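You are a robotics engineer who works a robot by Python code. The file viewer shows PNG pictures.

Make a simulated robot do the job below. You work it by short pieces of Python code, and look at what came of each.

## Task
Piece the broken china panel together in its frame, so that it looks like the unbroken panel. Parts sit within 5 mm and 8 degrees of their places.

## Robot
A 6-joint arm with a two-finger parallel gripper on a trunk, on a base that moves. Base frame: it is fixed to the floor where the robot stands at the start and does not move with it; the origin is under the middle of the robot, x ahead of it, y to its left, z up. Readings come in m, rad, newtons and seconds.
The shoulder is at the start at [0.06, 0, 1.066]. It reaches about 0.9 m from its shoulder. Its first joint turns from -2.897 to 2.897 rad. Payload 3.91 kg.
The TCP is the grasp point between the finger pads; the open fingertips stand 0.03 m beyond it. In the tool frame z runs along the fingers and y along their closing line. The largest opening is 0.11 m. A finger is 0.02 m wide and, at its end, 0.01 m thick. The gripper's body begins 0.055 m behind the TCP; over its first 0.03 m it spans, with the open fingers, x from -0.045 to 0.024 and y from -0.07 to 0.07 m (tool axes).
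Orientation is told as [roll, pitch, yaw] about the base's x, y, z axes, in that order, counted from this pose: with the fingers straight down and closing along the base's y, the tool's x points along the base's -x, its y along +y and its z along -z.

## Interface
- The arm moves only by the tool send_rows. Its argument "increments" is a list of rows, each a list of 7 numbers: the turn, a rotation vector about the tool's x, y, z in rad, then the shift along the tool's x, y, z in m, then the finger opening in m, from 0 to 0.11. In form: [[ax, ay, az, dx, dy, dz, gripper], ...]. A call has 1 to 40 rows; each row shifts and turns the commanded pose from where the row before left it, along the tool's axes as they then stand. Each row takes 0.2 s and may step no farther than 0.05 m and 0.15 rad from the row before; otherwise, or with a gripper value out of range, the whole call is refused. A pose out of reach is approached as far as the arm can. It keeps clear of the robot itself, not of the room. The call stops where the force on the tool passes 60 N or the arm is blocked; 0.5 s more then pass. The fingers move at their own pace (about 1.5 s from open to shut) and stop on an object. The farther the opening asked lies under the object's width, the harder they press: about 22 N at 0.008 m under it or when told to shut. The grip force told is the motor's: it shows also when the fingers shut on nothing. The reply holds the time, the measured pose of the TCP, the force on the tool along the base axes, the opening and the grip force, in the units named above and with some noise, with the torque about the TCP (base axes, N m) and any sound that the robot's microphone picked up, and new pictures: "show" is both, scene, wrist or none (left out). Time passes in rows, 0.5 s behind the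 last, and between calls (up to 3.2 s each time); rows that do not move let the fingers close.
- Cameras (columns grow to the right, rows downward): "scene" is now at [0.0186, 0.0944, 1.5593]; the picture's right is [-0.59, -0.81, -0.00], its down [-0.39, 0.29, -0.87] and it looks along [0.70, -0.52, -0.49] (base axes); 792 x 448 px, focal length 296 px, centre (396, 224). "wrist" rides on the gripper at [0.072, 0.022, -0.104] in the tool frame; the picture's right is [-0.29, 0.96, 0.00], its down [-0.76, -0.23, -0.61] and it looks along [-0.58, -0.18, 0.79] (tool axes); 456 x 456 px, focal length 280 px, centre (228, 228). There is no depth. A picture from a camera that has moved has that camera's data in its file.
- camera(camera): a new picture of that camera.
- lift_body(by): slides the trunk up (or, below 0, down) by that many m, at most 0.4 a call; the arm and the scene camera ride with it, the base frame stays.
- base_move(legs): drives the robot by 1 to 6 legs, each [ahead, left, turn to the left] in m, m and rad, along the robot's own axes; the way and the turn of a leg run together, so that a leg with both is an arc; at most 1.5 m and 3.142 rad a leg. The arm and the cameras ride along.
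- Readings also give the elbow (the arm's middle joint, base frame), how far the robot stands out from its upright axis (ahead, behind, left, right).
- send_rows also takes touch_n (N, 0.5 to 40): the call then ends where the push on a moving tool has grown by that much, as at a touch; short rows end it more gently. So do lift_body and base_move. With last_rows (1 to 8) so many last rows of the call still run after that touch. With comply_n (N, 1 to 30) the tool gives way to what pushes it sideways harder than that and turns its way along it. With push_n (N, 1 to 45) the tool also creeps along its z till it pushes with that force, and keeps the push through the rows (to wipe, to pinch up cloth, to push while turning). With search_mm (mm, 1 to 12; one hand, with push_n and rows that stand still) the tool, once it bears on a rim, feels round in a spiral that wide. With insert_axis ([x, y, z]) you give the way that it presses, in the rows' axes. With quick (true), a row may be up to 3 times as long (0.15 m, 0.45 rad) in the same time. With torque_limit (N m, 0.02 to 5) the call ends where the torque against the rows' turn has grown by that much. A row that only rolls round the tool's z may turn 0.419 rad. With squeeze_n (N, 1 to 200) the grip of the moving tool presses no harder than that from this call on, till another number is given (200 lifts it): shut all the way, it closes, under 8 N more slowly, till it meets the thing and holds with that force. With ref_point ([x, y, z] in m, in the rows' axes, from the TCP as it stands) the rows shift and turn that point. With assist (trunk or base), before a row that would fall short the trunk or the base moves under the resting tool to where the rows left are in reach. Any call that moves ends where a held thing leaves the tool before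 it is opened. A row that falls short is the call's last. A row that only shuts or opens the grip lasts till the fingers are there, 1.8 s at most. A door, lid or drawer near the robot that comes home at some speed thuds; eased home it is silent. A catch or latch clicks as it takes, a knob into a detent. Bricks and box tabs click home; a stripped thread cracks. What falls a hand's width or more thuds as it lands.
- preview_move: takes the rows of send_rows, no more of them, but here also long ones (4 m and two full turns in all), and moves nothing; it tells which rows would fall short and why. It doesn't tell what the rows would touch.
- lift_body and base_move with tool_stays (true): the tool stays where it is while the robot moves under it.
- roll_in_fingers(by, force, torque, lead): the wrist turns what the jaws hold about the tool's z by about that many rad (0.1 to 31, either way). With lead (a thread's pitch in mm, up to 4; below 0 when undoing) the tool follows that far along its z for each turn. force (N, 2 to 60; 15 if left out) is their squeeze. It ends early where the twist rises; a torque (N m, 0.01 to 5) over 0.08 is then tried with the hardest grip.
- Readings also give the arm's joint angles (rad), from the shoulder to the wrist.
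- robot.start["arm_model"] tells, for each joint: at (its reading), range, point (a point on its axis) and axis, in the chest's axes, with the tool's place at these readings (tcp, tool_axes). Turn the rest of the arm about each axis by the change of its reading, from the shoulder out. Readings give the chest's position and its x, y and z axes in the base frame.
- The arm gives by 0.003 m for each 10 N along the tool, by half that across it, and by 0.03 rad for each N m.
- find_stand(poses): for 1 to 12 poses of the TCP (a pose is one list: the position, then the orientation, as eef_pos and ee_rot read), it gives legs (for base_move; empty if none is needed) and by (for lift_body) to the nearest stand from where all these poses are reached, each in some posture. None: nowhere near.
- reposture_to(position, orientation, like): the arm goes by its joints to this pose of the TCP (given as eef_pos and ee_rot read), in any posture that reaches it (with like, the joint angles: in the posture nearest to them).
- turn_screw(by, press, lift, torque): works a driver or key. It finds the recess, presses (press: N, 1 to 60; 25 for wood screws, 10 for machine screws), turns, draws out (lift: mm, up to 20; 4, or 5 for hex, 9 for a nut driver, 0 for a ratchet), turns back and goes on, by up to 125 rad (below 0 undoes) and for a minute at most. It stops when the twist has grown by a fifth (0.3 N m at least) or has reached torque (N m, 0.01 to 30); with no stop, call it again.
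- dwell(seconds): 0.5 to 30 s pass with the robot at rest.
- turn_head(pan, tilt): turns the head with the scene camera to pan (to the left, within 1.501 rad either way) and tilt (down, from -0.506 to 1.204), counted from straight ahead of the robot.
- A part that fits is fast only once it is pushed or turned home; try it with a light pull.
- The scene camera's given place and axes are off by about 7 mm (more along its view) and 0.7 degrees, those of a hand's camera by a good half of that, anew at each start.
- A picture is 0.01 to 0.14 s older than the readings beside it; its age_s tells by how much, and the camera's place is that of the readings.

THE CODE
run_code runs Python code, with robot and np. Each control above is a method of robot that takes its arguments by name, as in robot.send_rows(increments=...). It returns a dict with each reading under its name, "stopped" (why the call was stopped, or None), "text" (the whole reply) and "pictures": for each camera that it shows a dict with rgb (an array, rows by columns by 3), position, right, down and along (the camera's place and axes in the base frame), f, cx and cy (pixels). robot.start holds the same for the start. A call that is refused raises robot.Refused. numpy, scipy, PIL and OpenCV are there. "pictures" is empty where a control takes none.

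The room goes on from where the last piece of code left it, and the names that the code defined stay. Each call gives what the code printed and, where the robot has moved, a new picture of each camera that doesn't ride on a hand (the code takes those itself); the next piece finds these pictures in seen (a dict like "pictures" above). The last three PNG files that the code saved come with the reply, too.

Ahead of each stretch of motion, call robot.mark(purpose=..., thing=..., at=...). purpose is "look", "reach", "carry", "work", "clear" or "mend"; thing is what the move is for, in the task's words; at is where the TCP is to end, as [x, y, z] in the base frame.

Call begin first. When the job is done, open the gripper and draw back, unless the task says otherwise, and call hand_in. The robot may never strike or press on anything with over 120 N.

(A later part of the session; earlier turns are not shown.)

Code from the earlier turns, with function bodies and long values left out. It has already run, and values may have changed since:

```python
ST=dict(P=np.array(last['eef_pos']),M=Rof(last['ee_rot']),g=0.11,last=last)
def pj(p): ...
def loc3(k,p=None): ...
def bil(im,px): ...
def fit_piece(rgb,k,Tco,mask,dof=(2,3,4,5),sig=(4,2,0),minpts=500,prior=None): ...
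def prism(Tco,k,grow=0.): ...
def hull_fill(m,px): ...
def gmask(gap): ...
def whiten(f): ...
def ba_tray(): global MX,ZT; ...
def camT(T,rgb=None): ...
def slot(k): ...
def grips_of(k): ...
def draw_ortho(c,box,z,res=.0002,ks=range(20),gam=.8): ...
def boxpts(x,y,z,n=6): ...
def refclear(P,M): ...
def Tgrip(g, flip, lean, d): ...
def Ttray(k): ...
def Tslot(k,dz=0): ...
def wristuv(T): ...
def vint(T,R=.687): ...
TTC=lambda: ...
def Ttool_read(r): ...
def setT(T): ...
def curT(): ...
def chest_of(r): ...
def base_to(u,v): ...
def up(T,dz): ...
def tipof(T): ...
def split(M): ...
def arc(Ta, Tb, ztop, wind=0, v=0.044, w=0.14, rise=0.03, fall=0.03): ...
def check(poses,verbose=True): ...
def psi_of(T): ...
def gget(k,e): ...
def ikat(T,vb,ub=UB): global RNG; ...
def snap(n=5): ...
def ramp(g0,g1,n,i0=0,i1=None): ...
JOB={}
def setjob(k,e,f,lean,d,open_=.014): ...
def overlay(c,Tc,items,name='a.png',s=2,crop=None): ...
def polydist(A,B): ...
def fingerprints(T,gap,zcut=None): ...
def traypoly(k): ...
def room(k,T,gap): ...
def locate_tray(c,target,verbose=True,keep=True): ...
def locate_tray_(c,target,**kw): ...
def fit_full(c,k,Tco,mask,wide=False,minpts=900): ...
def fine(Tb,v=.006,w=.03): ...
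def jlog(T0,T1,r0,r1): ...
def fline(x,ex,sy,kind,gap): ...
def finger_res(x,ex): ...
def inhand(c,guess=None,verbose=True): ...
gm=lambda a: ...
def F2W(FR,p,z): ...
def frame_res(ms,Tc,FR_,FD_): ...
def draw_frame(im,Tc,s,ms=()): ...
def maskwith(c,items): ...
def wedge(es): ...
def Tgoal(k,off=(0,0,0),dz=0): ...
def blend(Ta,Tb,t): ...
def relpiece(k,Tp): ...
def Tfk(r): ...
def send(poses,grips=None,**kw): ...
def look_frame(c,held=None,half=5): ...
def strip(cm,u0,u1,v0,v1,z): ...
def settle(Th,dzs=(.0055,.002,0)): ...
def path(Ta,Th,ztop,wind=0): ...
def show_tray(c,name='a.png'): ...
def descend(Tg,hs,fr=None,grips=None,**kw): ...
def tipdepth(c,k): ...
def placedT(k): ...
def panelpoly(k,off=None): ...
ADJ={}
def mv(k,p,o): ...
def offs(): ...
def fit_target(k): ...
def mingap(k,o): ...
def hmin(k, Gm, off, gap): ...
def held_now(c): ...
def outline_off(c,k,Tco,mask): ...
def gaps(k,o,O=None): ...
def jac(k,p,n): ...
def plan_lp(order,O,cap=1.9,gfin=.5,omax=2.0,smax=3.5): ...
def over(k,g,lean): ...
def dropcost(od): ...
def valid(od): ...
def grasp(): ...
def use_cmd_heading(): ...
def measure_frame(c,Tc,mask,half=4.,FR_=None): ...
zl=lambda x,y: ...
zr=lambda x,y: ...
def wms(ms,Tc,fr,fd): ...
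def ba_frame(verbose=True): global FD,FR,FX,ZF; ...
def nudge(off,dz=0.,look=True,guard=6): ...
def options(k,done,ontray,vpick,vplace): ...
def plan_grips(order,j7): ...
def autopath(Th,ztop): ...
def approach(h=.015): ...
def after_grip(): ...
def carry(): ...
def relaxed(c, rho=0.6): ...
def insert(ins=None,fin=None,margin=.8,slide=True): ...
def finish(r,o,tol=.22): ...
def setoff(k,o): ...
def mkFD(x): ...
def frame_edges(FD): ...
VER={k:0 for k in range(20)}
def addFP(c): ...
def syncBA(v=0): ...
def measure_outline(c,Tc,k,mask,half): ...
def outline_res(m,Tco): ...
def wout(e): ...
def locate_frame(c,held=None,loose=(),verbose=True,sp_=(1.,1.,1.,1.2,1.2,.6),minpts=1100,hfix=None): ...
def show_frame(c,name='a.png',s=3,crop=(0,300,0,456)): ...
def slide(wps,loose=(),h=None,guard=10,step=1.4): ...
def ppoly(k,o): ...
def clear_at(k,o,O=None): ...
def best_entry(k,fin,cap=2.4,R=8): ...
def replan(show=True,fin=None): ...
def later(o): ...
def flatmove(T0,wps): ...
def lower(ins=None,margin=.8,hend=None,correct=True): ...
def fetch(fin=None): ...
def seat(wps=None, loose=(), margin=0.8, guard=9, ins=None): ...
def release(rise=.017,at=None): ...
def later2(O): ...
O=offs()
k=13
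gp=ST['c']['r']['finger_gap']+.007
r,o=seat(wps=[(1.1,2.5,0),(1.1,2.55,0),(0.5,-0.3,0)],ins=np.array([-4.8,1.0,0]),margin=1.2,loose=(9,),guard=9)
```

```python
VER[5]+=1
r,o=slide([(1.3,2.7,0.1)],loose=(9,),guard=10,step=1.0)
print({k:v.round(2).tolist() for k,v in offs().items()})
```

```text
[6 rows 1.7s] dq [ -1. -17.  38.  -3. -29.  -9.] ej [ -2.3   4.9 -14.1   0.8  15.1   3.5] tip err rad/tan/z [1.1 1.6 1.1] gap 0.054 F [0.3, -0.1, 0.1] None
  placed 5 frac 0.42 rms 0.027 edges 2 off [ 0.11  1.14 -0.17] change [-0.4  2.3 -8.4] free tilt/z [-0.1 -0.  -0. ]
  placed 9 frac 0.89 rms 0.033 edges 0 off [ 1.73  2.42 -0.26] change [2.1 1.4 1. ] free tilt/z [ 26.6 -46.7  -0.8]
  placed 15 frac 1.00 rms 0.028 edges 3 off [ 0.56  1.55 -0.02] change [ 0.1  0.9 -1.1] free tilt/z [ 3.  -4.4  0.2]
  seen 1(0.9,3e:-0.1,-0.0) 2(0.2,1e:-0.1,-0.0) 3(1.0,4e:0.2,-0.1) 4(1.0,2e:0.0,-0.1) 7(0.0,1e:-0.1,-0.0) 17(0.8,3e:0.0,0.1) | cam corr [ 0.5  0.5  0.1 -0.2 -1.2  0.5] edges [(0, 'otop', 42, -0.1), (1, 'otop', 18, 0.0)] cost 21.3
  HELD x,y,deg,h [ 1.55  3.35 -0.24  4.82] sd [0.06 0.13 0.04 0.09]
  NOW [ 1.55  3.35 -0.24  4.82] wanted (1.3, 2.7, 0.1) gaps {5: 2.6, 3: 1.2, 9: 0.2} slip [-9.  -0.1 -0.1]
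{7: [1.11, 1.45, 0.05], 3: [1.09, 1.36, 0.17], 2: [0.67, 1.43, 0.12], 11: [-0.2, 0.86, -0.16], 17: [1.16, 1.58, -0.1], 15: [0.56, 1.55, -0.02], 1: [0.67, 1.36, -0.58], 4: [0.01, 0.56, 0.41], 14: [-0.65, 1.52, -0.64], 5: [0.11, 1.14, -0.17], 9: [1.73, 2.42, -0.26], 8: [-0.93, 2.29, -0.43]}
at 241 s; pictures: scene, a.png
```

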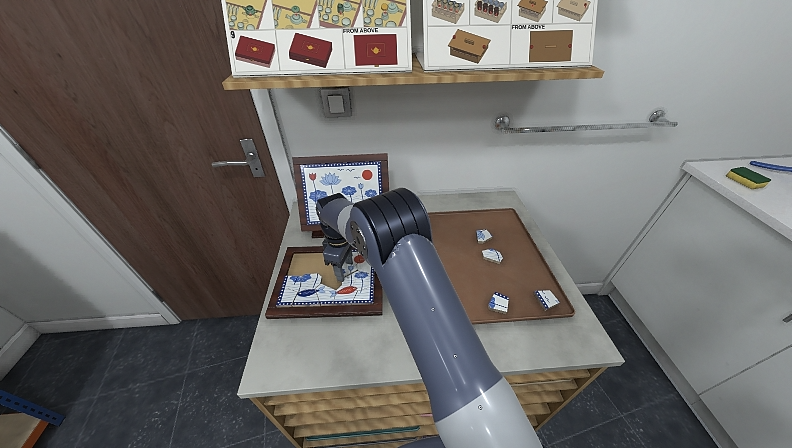

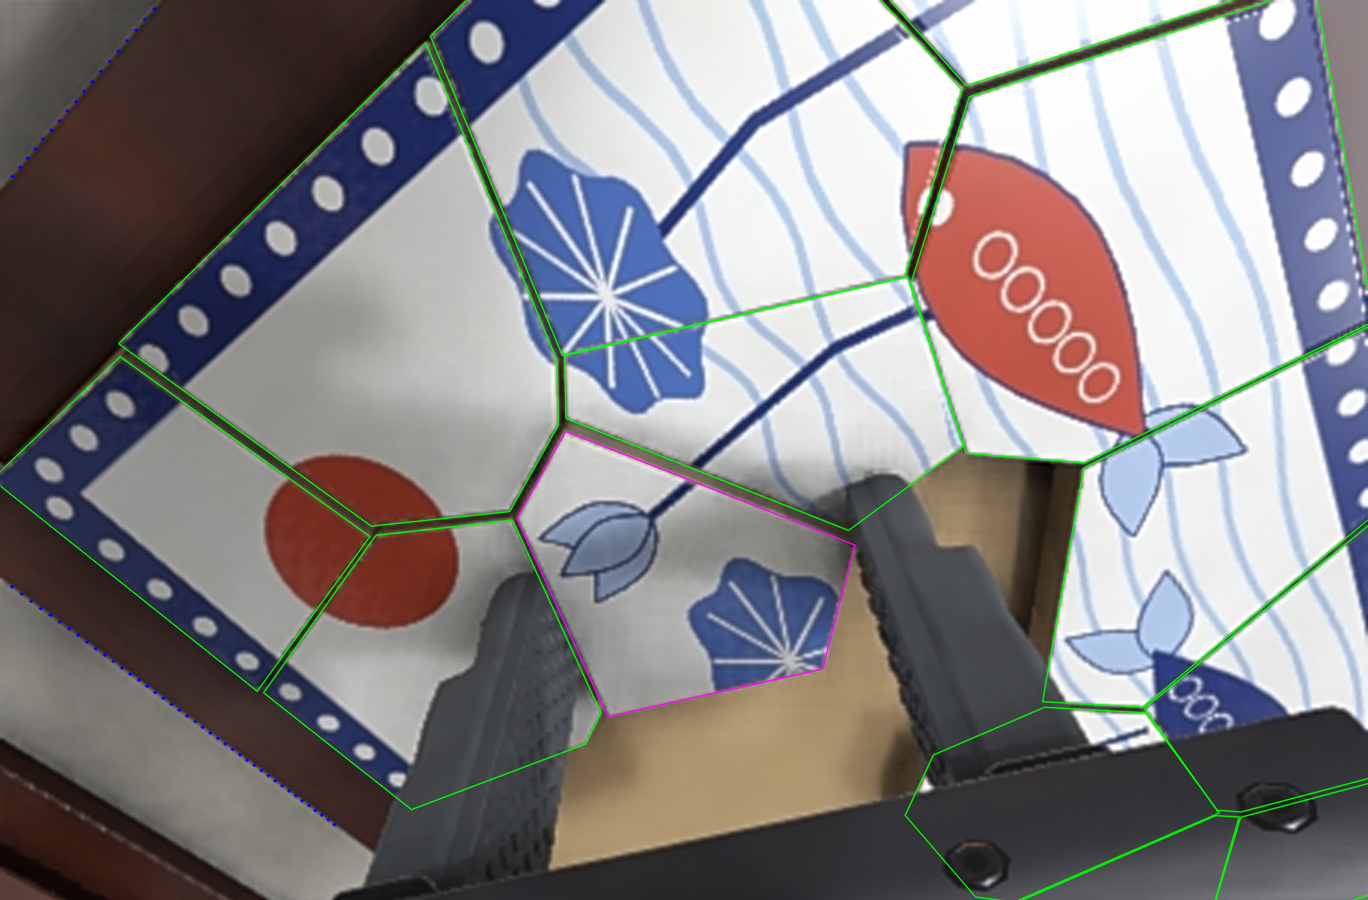

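```python
for j in (5,15,9): VER[j]+=1
O=offs();print(later2(O))
O[5]=np.array([.4,-.8,0]);print(later2(O))
for w in ([1,0.6,0],[1,0,0],[1.2,1,0],[.8,-.3,0]):
    O2=dict(O);O2[13]=np.array(w,float);print(w,clear_at(13,w,O),later2(O2))
```

```text
(-6.16, [(13, [1.5, 0.9], 2.0), (10, [-0.2, 1.3], 1.6), (0, [0.8, 1.6], 1.8), (6, [1.3, 2.2], 2.0), (16, [-0.9, -0.1], 2.0), (19, [0.9, -0.0], 2.0), (18, [0.3, 0.3], 1.6), (12, [0.1, 0.6], 1.9)])
(-6.64, [(13, [1.2, -0.1], 2.0), (10, [0.0, 1.3], 1.8), (0, [1.3, 1.6], 2.0), (6, [1.8, 2.2], 2.0), (16, [-0.7, -0.9], 2.0), (19, [0.9, -0.1], 2.0), (18, [0.5, -0.2], 1.8), (12, [0.2, 0.5], 1.8)])
[1, 0.6, 0] {3: 0.61, 5: 1.98, 9: 2.61} (-5.61, [(10, [-0.3, 1.3], 1.5), (0, [0.6, 1.6], 2.0), (6, [1.2, 2.2], 2.0), (16, [-0.9, -0.0], 2.0), (19, [0.9, -0.0], 2.0), (18, [0.2, 0.4], 1.5), (12, [0.1, 0.6], 1.9)])
[1, 0, 0] {3: 0.38, 5: 1.41, 9: 3.12} (-5.98, [(10, [-0.1, 1.3], 1.7), (0, [1.1, 1.6], 2.0), (6, [1.6, 2.2], 2.0), (16, [-0.8, -0.6], 2.0), (19, [0.9, -0.0], 2.0), (18, [0.4, -0.0], 1.7), (12, [0.2, 0.5], 1.8)])
[1.2, 1, 0] {3: 0.58, 5: 2.3, 9: 2.17} (-5.47, [(10, [-0.4, 1.3], 1.4), (0, [0.6, 1.6], 2.0), (6, [1.2, 2.2], 2.0), (16, [-0.9, -0.0], 2.0), (19, [0.9, -0.0], 2.0), (18, [0.2, 0.4], 1.5), (12, [0.1, 0.6], 1.9)])
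[0.8, -0.3, 0] {3: 0.45, 5: 1.19, 9: 3.48} (-5.94, [(10, [-0.0, 1.3], 1.7), (0, [0.8, 1.6], 2.0), (6, [1.5, 1.6], 2.0), (16, [-0.2, -0.7], 2.0), (19, [1.1, -1.0], 2.0), (18, [0.4, -0.0], 1.7), (12, [0.7, 0.4], 1.7)])
at 241 s; pictures: none, as the robot has not moved
```

```python
r,o=slide([(1.05,0.35,0)],loose=(5,),guard=10,step=1.1)
print(later(o))
if abs(o[1]-0)<.75 and abs(o[0]-1)<.7: release();addFP(ST['c']);print(later2(offs()))
```

```text
[5 rows 1.2s] dq [ 4.  3. -2. -1. -7. -1.] ej [ -0.9   4.2 -14.9   0.7  17.6  -2.1] tip err rad/tan/z [1.  0.7 1.8] gap 0.054 F [-1.7, 1.2, 0.1] None
  placed 5 frac 0.42 rms 0.027 edges 2 off [ 0.04 -1.27 -0.23] change [ 0.  -2.4 -1.1] free tilt/z [-0.2 -0.  -0. ]
  seen 1(0.9,3e:-0.1,0.2) 2(0.2,1e:-0.1,0.2) 3(1.0,4e:0.2,-0.1) 4(1.0,2e:-0.0,-0.0) 7(0.0,1e:0.0,0.0) 9(0.9,3e:-0.0,0.1) 15(1.0,4e:-0.0,0.2) 17(0.8,3e:0.0,0.1) | cam corr [ 0.7  0.5  0.9  0.  -0.9 -0.2] edges [(0, 'otop', 42, -0.1), (1, 'otop', 18, 0.0)] cost 12.6
  HELD x,y,deg,h [ 1.55  0.63 -0.29  4.98] sd [0.06 0.11 0.04 0.09]
  NOW [ 1.55  0.63 -0.29  4.98] wanted (1.05, 0.35, 0) gaps {5: 2.3, 3: 0.3, 9: 2.6} slip [-8.9 -0.1 -0.1]
(-5.99, [(10, 1.7), (18, 1.7), (12, 1.7)])
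  [4 rows 1.4s] dq [  1. -31.  12.  -1.  12.   2.] ej [ -2.9   4.9 -14.1  -2.3  14.1   6.9] tip err rad/tan/z [1.3 1.3 1.2] gap 0.0606 F [0.4, 1.2, 0.3] None
  placed 13 frac 1.00 rms 0.029 edges 5 off [1.55 0.17 0.02] change [ 0.  -0.5  5.5] free tilt/z [ 3.6 14.1 -0.2]
  seen 1(0.9,3e:-0.0,-0.0) 2(0.6,1e:-0.0,0.0) 3(1.0,5e:0.1,-0.0) 4(1.0,2e:0.0,0.0) 5(0.5,4e:0.0,-0.1) 7(0.0,1e:-0.0,-0.0) 8(0.0,1e:-0.2,0.2) 9(1.0,4e:-0.0,0.0) 15(1.0,4e:-0.0,0.0) 17(0.8,3e:-0.0,0.0) | cam corr [ 0.5  0.1 -0.1 -0.1 -1.1  0.4] edges [(0, 'otop', 46, -0.0), (1, 'otop', 29, -0.0)] cost 16.6
PLACED 13 [1.55 0.17 0.02] moved in the drop [ 0.   -0.46  0.32] gaps {5: 1.8, 3: 0.3, 9: 2.9}
(-6.06, [(10, [-0.0, 1.3], 1.9), (0, [1.2, 1.5], 2.0), (6, [1.8, 2.2], 2.0), (16, [-0.8, -0.7], 2.0), (19, [0.5, -1.0], 2.0), (18, [0.4, -0.1], 1.7), (12, [0.1, 0.4], 1.7)])
at 244 s; pictures: scene, a.png
```

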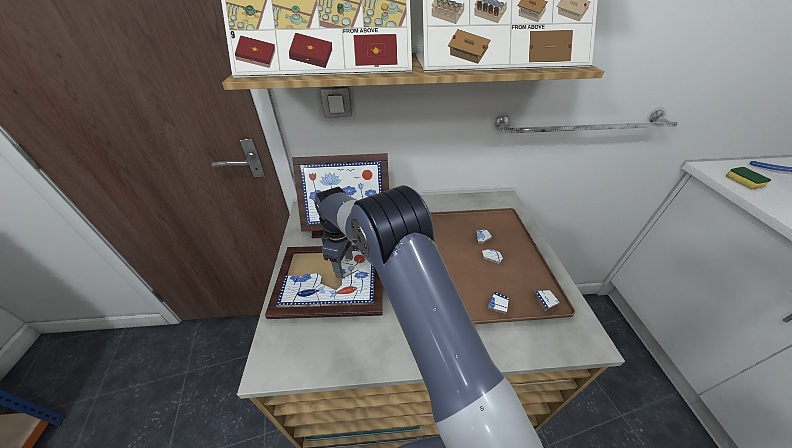

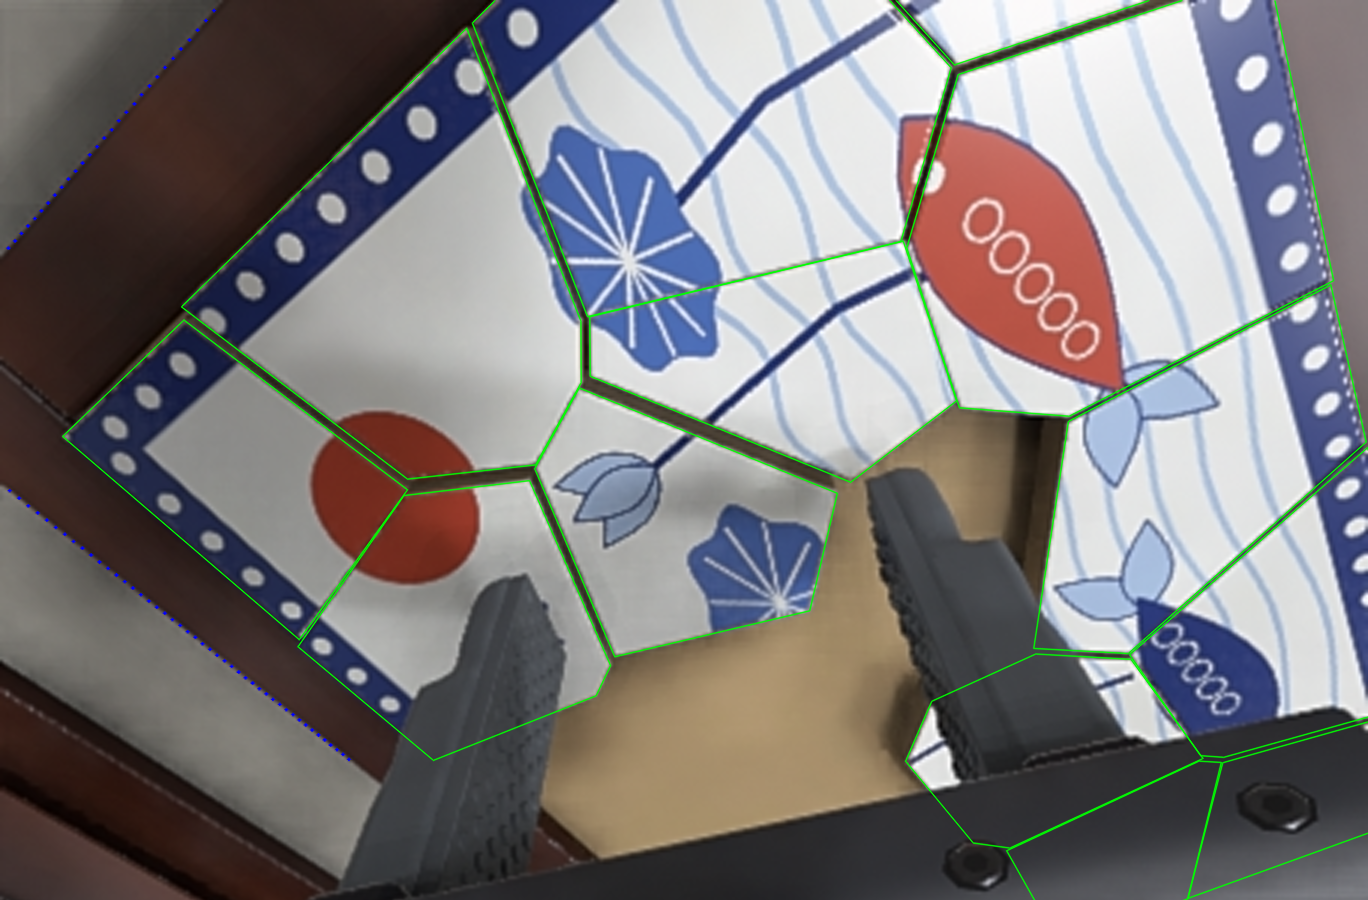

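```python
fetch()
```

```text
PIECE 10 {'e': 4.0, 'f': -1.0, 'lean': -0.0, 'd': 0.0049, 'ja': -0.43, 'jb': 0.45, 'room': 58.2}
rows 16 ikerr 0.0000 j4min 0.83 j6 1.09..1.20 j7 -0.77..-0.43 refclear 0.139 wristz 1.11
  [16 rows 4.2s] dq [774.  41. -41.   6.  -4. 340.] ej [-4.1 -4.9  3.4 -2.5  1.5  9.2] tip err rad/tan/z [-0.7  2.   2. ] gap 0.067 F [-0.3, -0.1, 0.5] None
  target moved [-0.   0.6  1. ] rms 0.031 tool vs wanted [ 1.3  0.9  2.3  0.2 -0.5  0.4] room [(58.7, 6, 'rim', 187.9), (62.6, 6, 'rim', 110.4)]
  [8 rows 2.4s] dq [  4.  35.  -1.   4. -35. -12.] ej [-5.7  1.6 -6.1 -6.4  8.8 12.8] tip err rad/tan/z [0.  2.2 0.8] gap 0.0562 F [0.4, 0.1, 0.2] None
  gripped: moved [ 0.1 -1.2 -3. ] rms 0.033 tips [5.54 5.52 5.62 5.6 ] vs plan [ 0.4  4.1  4.5 -0.1  0.3  0.7] width 56.3 gap 56.2 force 10.8
rows 19 ikerr 0.0000 j4min 0.83 j6 1.05..1.19 j7 -0.43..0.44 refclear 0.183 wristz 1.11
  [19 rows 4.7s] dq [-851.  -96.  119.    4.  -23.  862.] ej [  0.2   4.5 -11.    1.5   6.2  -0.9] tip err rad/tan/z [2.1 0.2 0.5] gap 0.0561 F [0.6, -0.1, 0.1] None
  seen 1(1.0,4e:0.1,-0.1) 2(0.9,2e:0.2,-0.1) 3(0.6,1e:0.2,-0.1) 5(0.0,1e:0.0,-0.0) 7(0.7,2e:-0.2,0.1) 8(0.6,2e:-0.2,-0.1) 9(0.7,1e:0.1,-0.0) 11(0.0,2e:-0.4,0.3) 13(0.0,2e:0.1,0.1) 14(0.8,2e:-0.4,0.1) 15(1.0,4e:0.1,-0.1) 17(1.0,3e:0.1,-0.1) | cam corr [ 0.4  0.4 -0.1 -0.4  1.2  0.4] edges [(1, 'otop', 52, -0.0)] cost 16.9
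  HELD x,y,deg,h [-1.97  0.47 -0.68 16.63] sd [0.11 0.11 0.04 0.1 ]
  slip [-1.82 -0.01  0.  ]
  plan: down at [-0.18  0.03 -0.56] room 1.73 home [-0.    1.29 -0.56] {15: 1.39, 1: 0.72, 9: 2.34, 8: 1.98, 13: 2.56} later (-5.54, [(18, 1.7), (12, 1.7)])
at 255 s; pictures: scene, a.png, b.png
```

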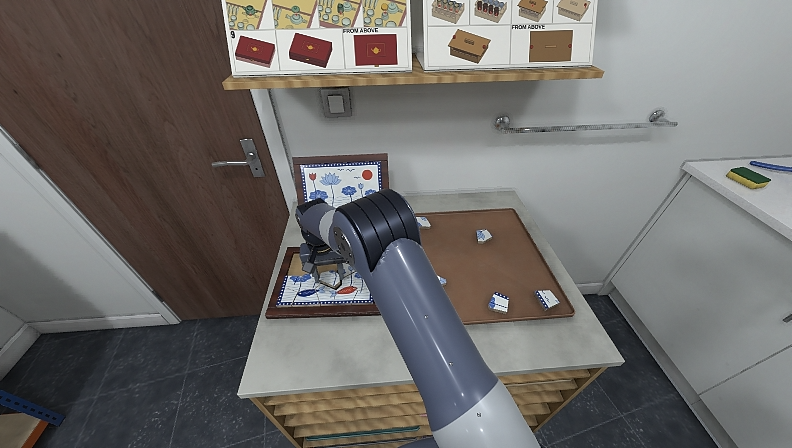

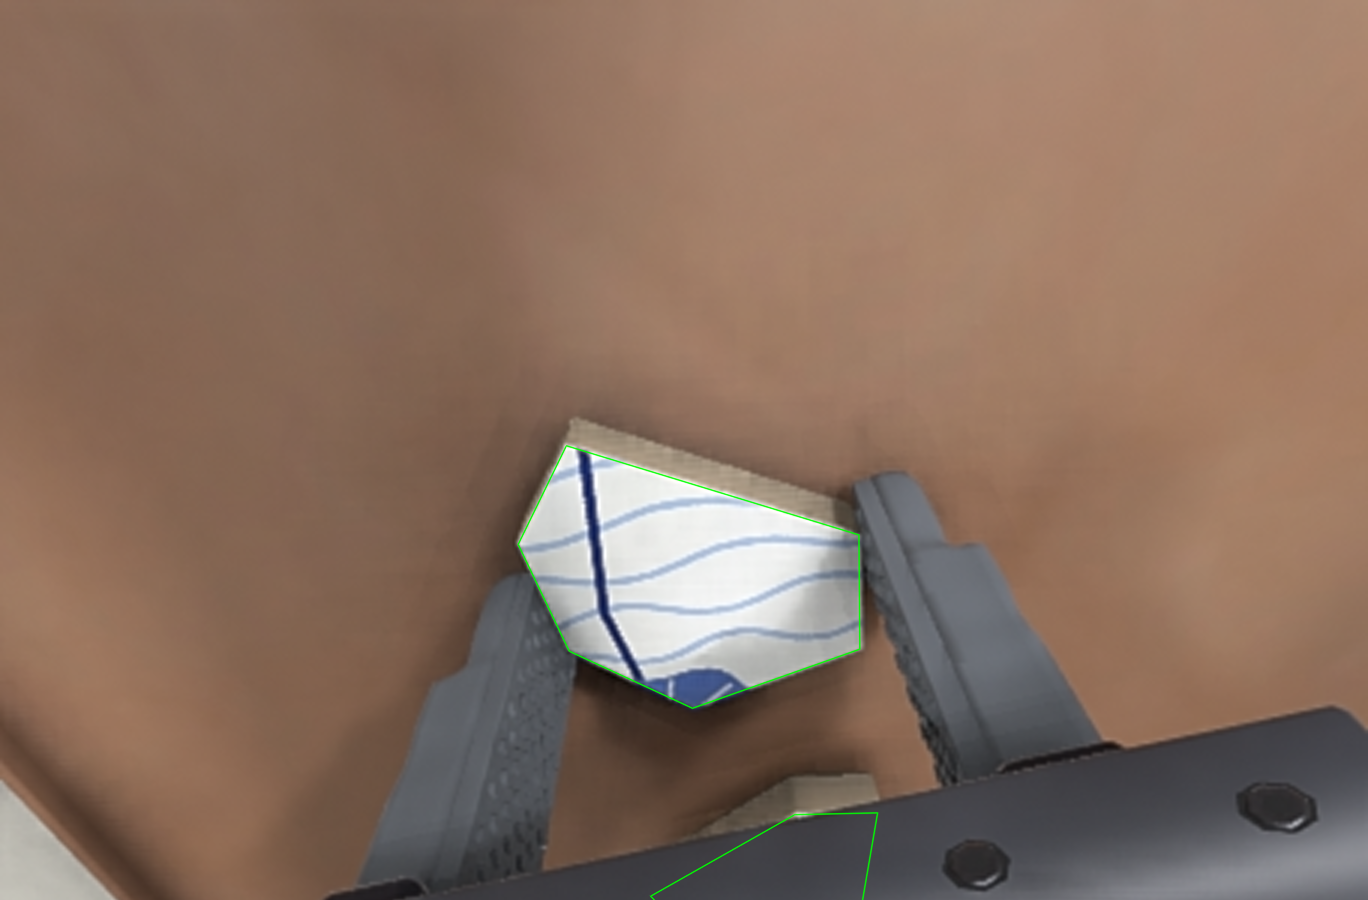

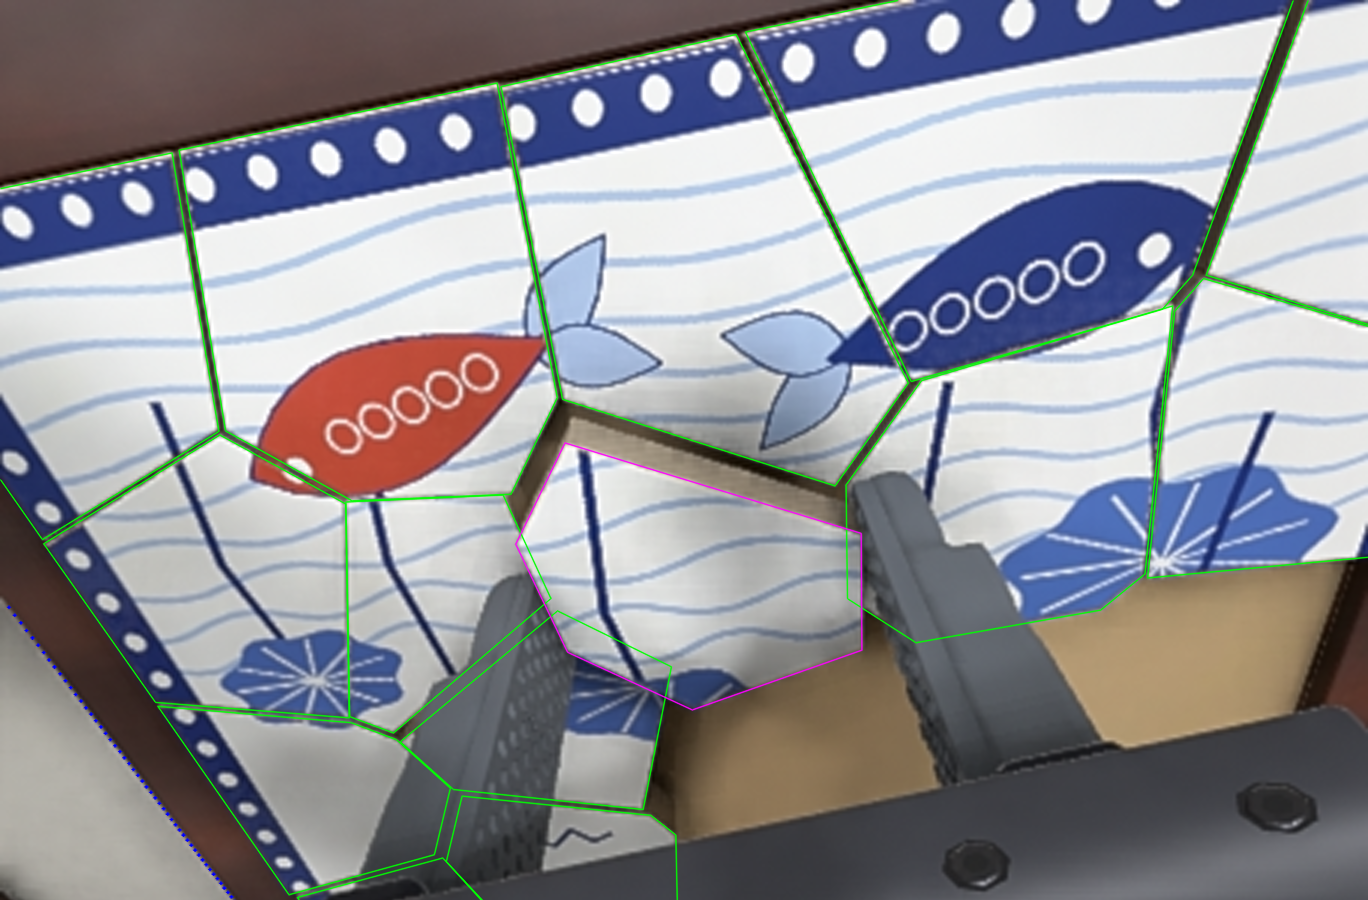

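```python
r,o=lower(margin=1.8)
print(later(o))
```

```text
[8 rows 1.9s] dq [  3.   9.  16.  -1. -24.  -0.] ej [-1.8  0.3 -6.7  1.4  6.1  7. ] tip err rad/tan/z [1.3 1.4 1.7] gap 0.0561 F [0.7, -0.2, -1.2] None
  seen 1(1.0,3e:0.1,-0.0) 2(0.9,2e:0.0,0.0) 3(0.5,1e:0.1,-0.0) 7(0.7,2e:-0.1,0.1) 8(0.6,2e:-0.1,-0.0) 9(0.6,1e:0.1,-0.0) 11(0.0,2e:-0.2,0.1) 13(0.4,1e:0.2,-0.1) 14(0.6,1e:-0.2,0.0) 15(1.0,3e:0.0,0.0) 17(1.0,3e:0.1,-0.0) | cam corr [ 0.2 -0.  -0.3 -0.2  0.5  0.3] edges [(1, 'otop', 45, -0.0)] cost 11.7
  HELD x,y,deg,h [ 0.03  1.24 -0.18  8.26] sd [0.1  0.11 0.04 0.1 ]
  NOW [ 0.03  1.24 -0.18  8.26] wanted [-0.18  0.03 -0.56] 7.4 gaps {15: 1.51, 1: 0.58, 9: 2.46, 8: 2.09, 13: 2.7} slip [-2. -0.  0.]
(-5.52, [(18, 1.7), (12, 1.7)])
at 257 s; pictures: scene, a.png
```

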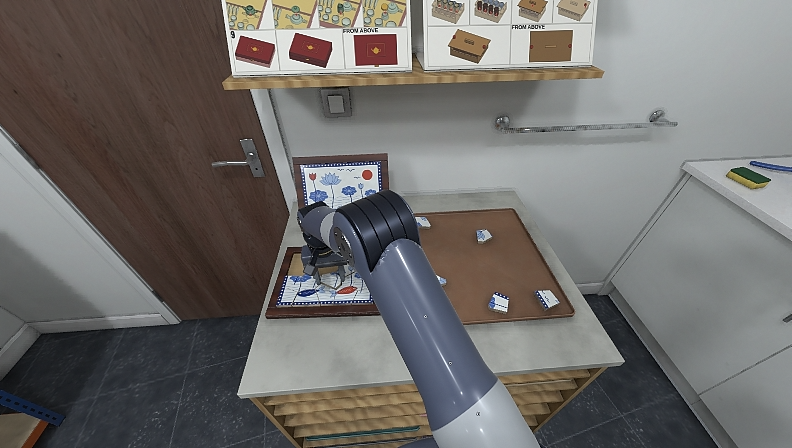

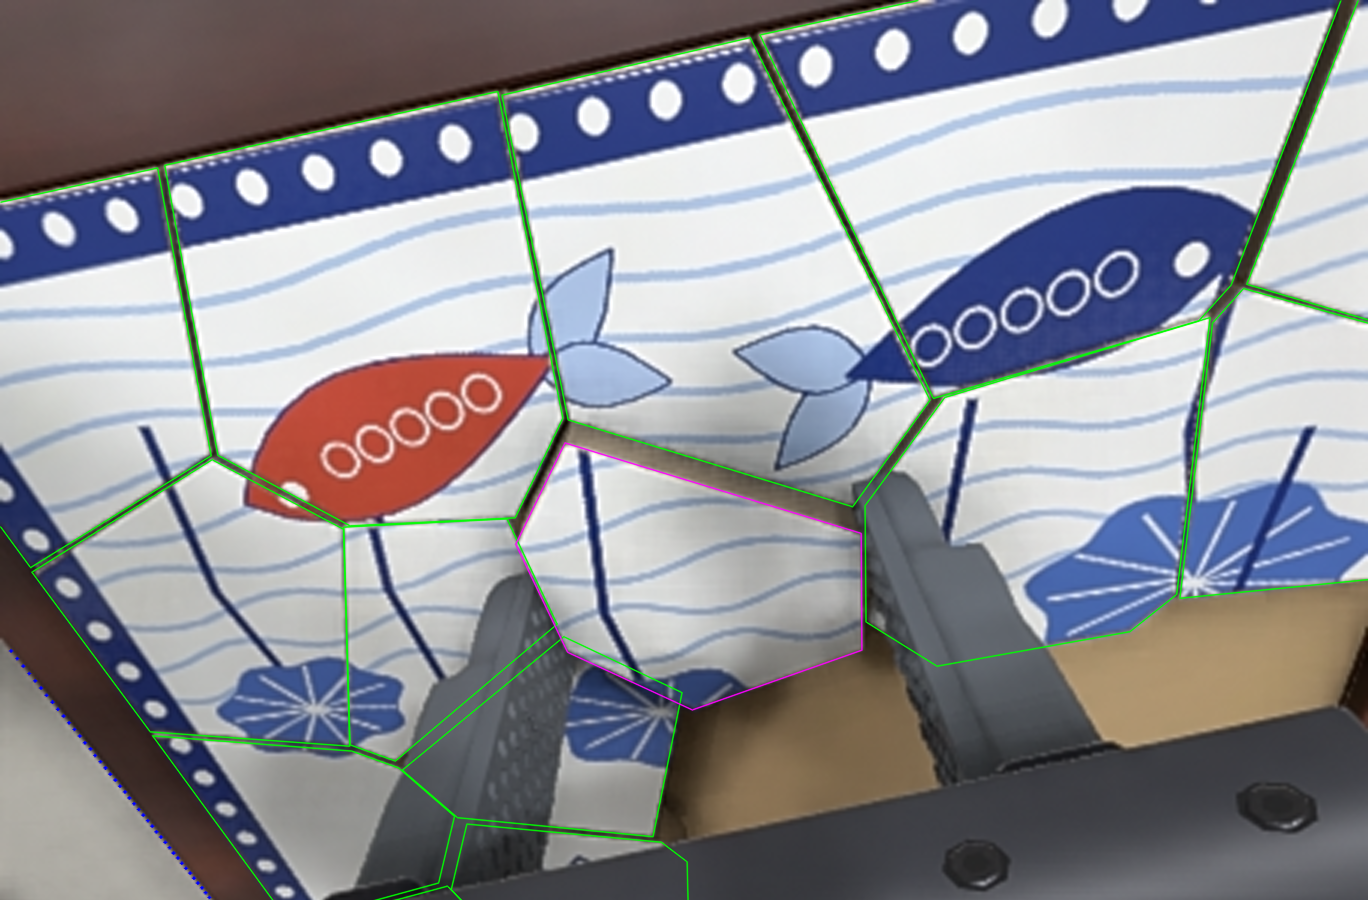

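```python
release();addFP(ST['c']);print(later2(offs()))
```

```text
[4 rows 1.5s] dq [  2. -27.   3.  -1.  24.  -7.] ej [ -1.8   6.2 -16.2   0.5  12.7   6.9] tip err rad/tan/z [2.3 1.2 1. ] gap 0.0632 F [0.0, 0.0, -1.0] None
  placed 9 frac 0.67 rms 0.030 edges 2 off [ 1.8   2.42 -0.21] change [-0.  -0.1 -0.4] free tilt/z [-48.8  24.3  -4. ]
  placed 10 frac 1.00 rms 0.029 edges 5 off [ 0.28  1.51 -0.8 ] change [  0.2   0.3 -10.7] free tilt/z [-4.1  3.8 -0.3]
  seen 1(1.0,4e:-0.0,0.0) 2(0.9,2e:-0.0,0.0) 3(0.4,1e:0.0,-0.1) 5(0.0,2e:0.0,-0.0) 7(0.8,2e:0.0,-0.0) 8(0.6,3e:-0.1,0.0) 11(0.0,2e:-0.1,0.1) 13(0.5,3e:-0.0,-0.0) 14(0.8,2e:-0.1,0.1) 15(1.0,4e:0.0,-0.0) 17(1.0,3e:0.0,-0.1) | cam corr [ 0.3  0.1  0.7 -1.1  0.4  0.3] edges [(1, 'otop', 59, -0.1)] cost 13.5
PLACED 10 [ 0.28  1.51 -0.8 ] moved in the drop [ 0.25  0.27 -0.62] gaps {1: 0.7, 8: 2.5, 13: 2.7, 9: 2.2, 15: 1.1}
(-5.51, [(0, [1.3, 1.5], 2.0), (6, [1.8, 2.2], 2.0), (16, [-1.0, -1.0], 2.0), (19, [0.5, -0.7], 2.0), (18, [0.4, -0.5], 1.7), (12, [-0.0, 0.4], 1.7)])
at 258 s; pictures: scene, a.png
```

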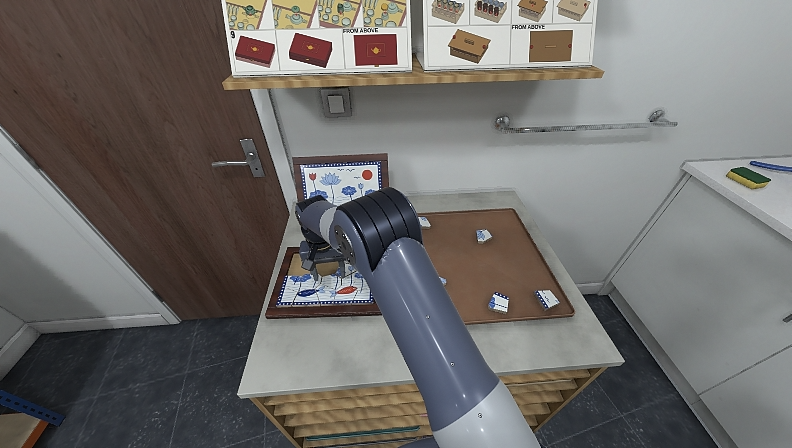

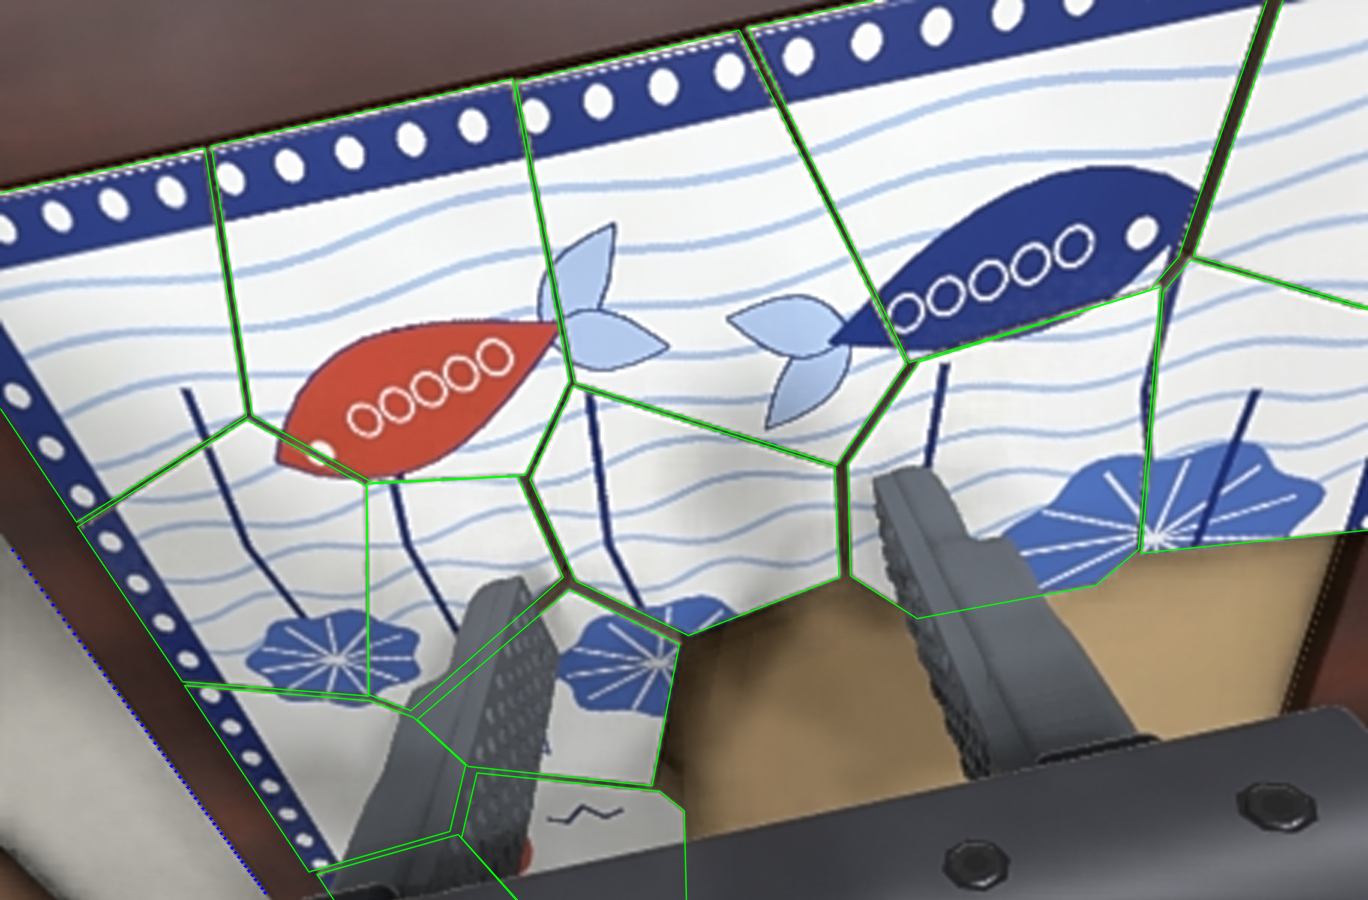

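```python
fetch()
```

```text
PIECE 0 {'e': 3.0, 'f': 1.0, 'lean': 24.0, 'd': 0.0072, 'ja': 0.81, 'jb': -0.47, 'room': 10.8}
rows 14 ikerr 0.0000 j4min 0.28 j6 1.02..1.16 j7 0.45..0.80 refclear 0.028 wristz 1.11
  [14 rows 3.2s] dq [ 449.  356. -642. -298.  -30.  347.] ej [ -2.4   9.2 -19.    1.3  15.9  -2.5] tip err rad/tan/z [ 0.2  1.6 -0.5] gap 0.0824 F [-0.1, -0.2, 0.1] None
  target moved [ 0.5  0.4 -7.9] rms 0.021 tool vs wanted [ 6.4  4.9  7.1 -0.3 -1.   3.4] room [(228.1, 6, 'rim', 11.1), (137.9, 6, 'rim', 65.5)]
  [8 rows 2.6s] dq [  0.   9.  42.  -7. -62.  11.] ej [ -2.2   8.2 -22.6   0.2  18.1  -3.6] tip err rad/tan/z [1.1 1.1 1.6] gap 0.0717 F [0.5, -0.2, -1.1] None
  gripped: moved [ 0.6 -0.5  0.5] rms 0.021 tips [ 6.    5.92 -1.83 -1.91] vs plan [ 1.1 -1.  -0.4 -0.3  0.3 -1.2] width 71.5 gap 71.7 force 10.6
rows 17 ikerr 0.0000 j4min 0.30 j6 0.59..1.11 j7 -0.45..0.80 refclear 0.025 wristz 1.09
  [17 rows 4.0s] dq [ -375.  -446.   865.   516.  -503. -1252.] ej [  2.3   4.8 -11.    0.6   9.1   2.7] tip err rad/tan/z [ 1.8 -1.   0. ] gap 0.0717 F [0.5, 0.7, -0.5] None
  seen 1(0.3,3e:0.1,0.0) 2(0.2,1e:-0.0,-0.0) 3(0.0,3e:0.0,0.0) 4(0.5,1e:0.2,-0.0) 5(1.0,3e:0.0,0.0) 8(0.9,3e:0.0,0.0) 9(0.8,3e:0.0,0.2) 10(1.0,4e:-0.1,0.0) 13(1.0,5e:-0.0,-0.0) 14(1.0,1e:0.1,0.1) | cam corr [ 0.9 -0.  -0.2 -1.3 -0.1  0.7] edges [(0, 'otop', 104, -0.1), (3, 'otop', 26, -0.1)] cost 13.5
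  HELD x,y,deg,h [-0.17  0.98  0.13 16.39] sd [0.12 0.13 0.04 0.1 ]
  slip [17.65  0.57 -0.11]
  plan: down at [-0.9   0.02  0.  ] room 2.41 home [ 1.28  1.53 -0.  ] {5: 1.34, 8: 3.19, 13: 0.76, 10: 0.45} later (-5.04, [(18, 1.7), (12, 1.7)])
at 268 s; pictures: scene, a.png, b.png
```

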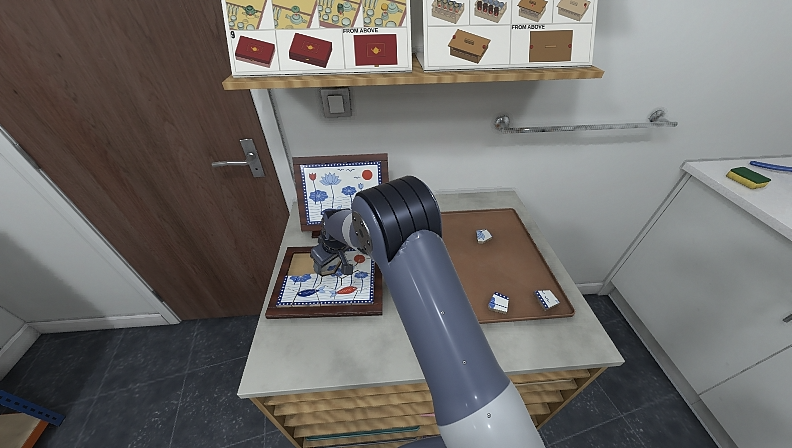

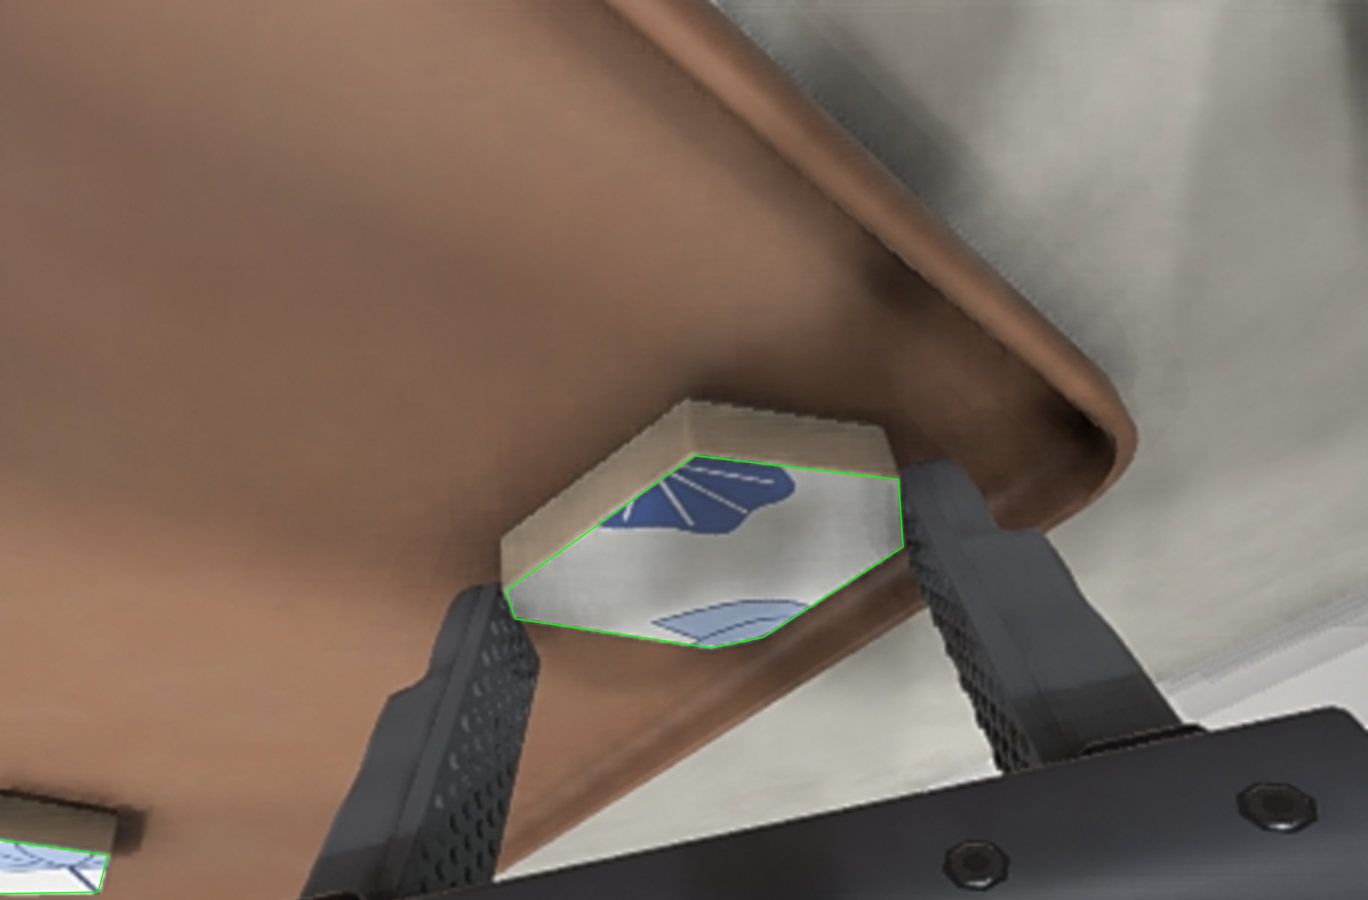

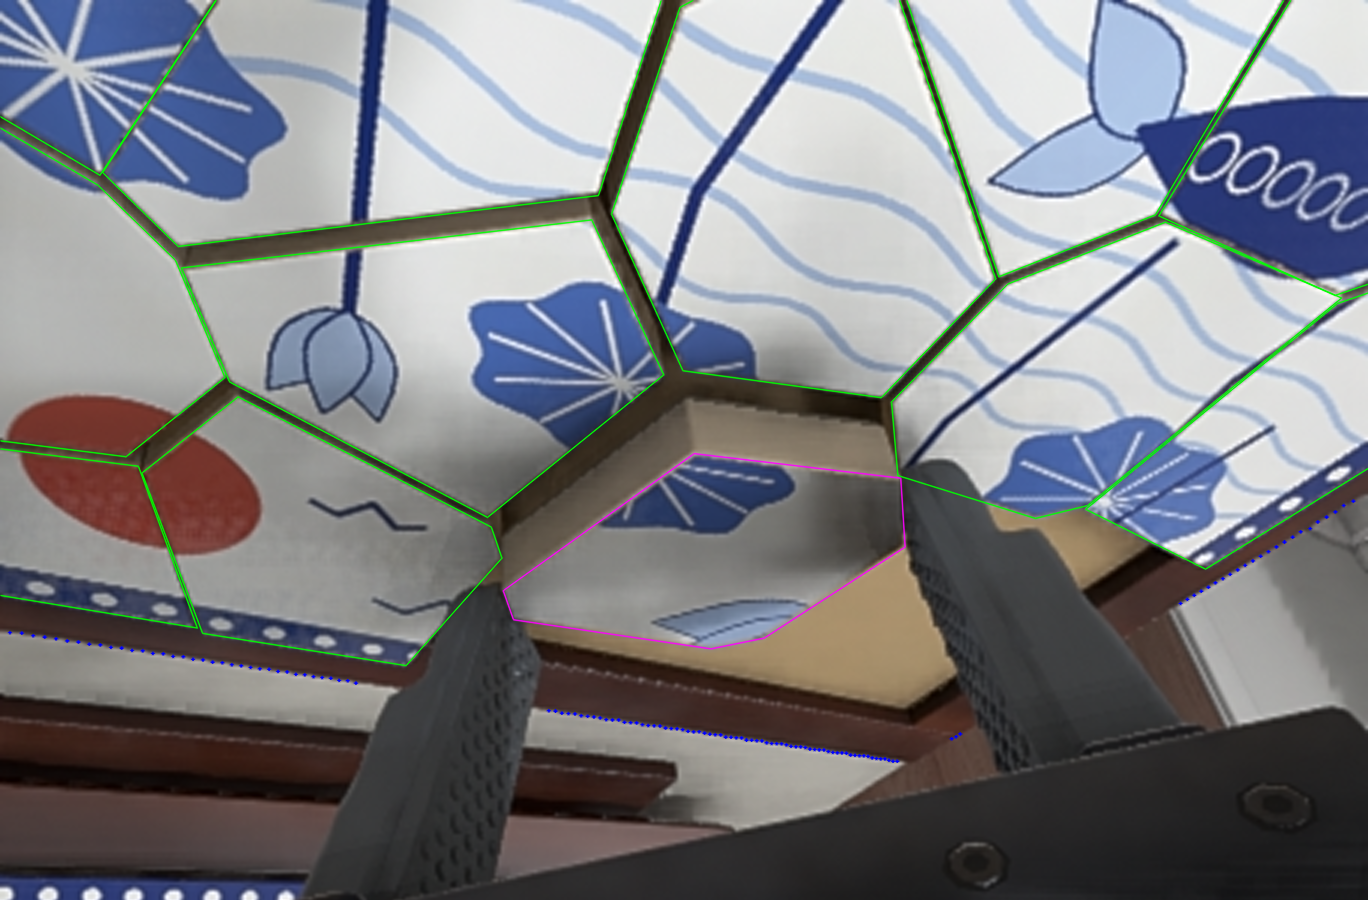

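```python
print(clear_at(0,[-2.3,-1.6,0]))
r,o=seat(wps=[(1.15,1.35,0)],ins=np.array([-2.3,-1.6,0]),margin=1.6,guard=7)
print(later(o))
```

```text
{5: 2.77, 8: 2.94, 13: 5.17, 10: 4.38}
  down at [-2.3 -1.6  0. ] {5: 2.77, 8: 2.94, 13: 5.17, 10: 4.38}
  [11 rows 2.4s] dq [ -0.   9.  15.   8. -25. -16.] ej [ 0.1  1.5 -8.1 -1.2  8.3  9.3] tip err rad/tan/z [1.4 0.1 1.1] gap 0.0717 F [0.1, 0.6, -0.8] None
  seen 1(0.4,3e:0.1,0.0) 2(0.0,1e:0.0,-0.0) 3(0.3,3e:0.0,0.0) 4(0.5,1e:0.0,0.0) 5(0.9,3e:0.0,0.1) 8(0.8,3e:0.1,0.0) 9(0.9,3e:0.0,0.1) 10(1.0,4e:0.1,0.1) 13(1.0,4e:-0.0,0.0) 14(0.9,1e:0.1,0.1) | cam corr [ 1.8 -0.9 -0.6 -1.3 -0.5  0.3] edges [(0, 'otop', 87, -0.2), (3, 'otop', 21, -0.2)] cost 17.1
  HELD x,y,deg,h [0.72 2.22 0.14 8.34] sd [0.12 0.13 0.04 0.09]
  NOW [0.72 2.22 0.14 8.34] wanted [1.15 1.35 0.  ] 8.0 gaps {5: 2.12, 8: 2.25, 13: 0.98, 10: -0.05} slip [17.3  0.6 -0.1]
(-4.89, [(18, 1.6), (12, 1.6)])
at 270 s; pictures: scene, a.png
```

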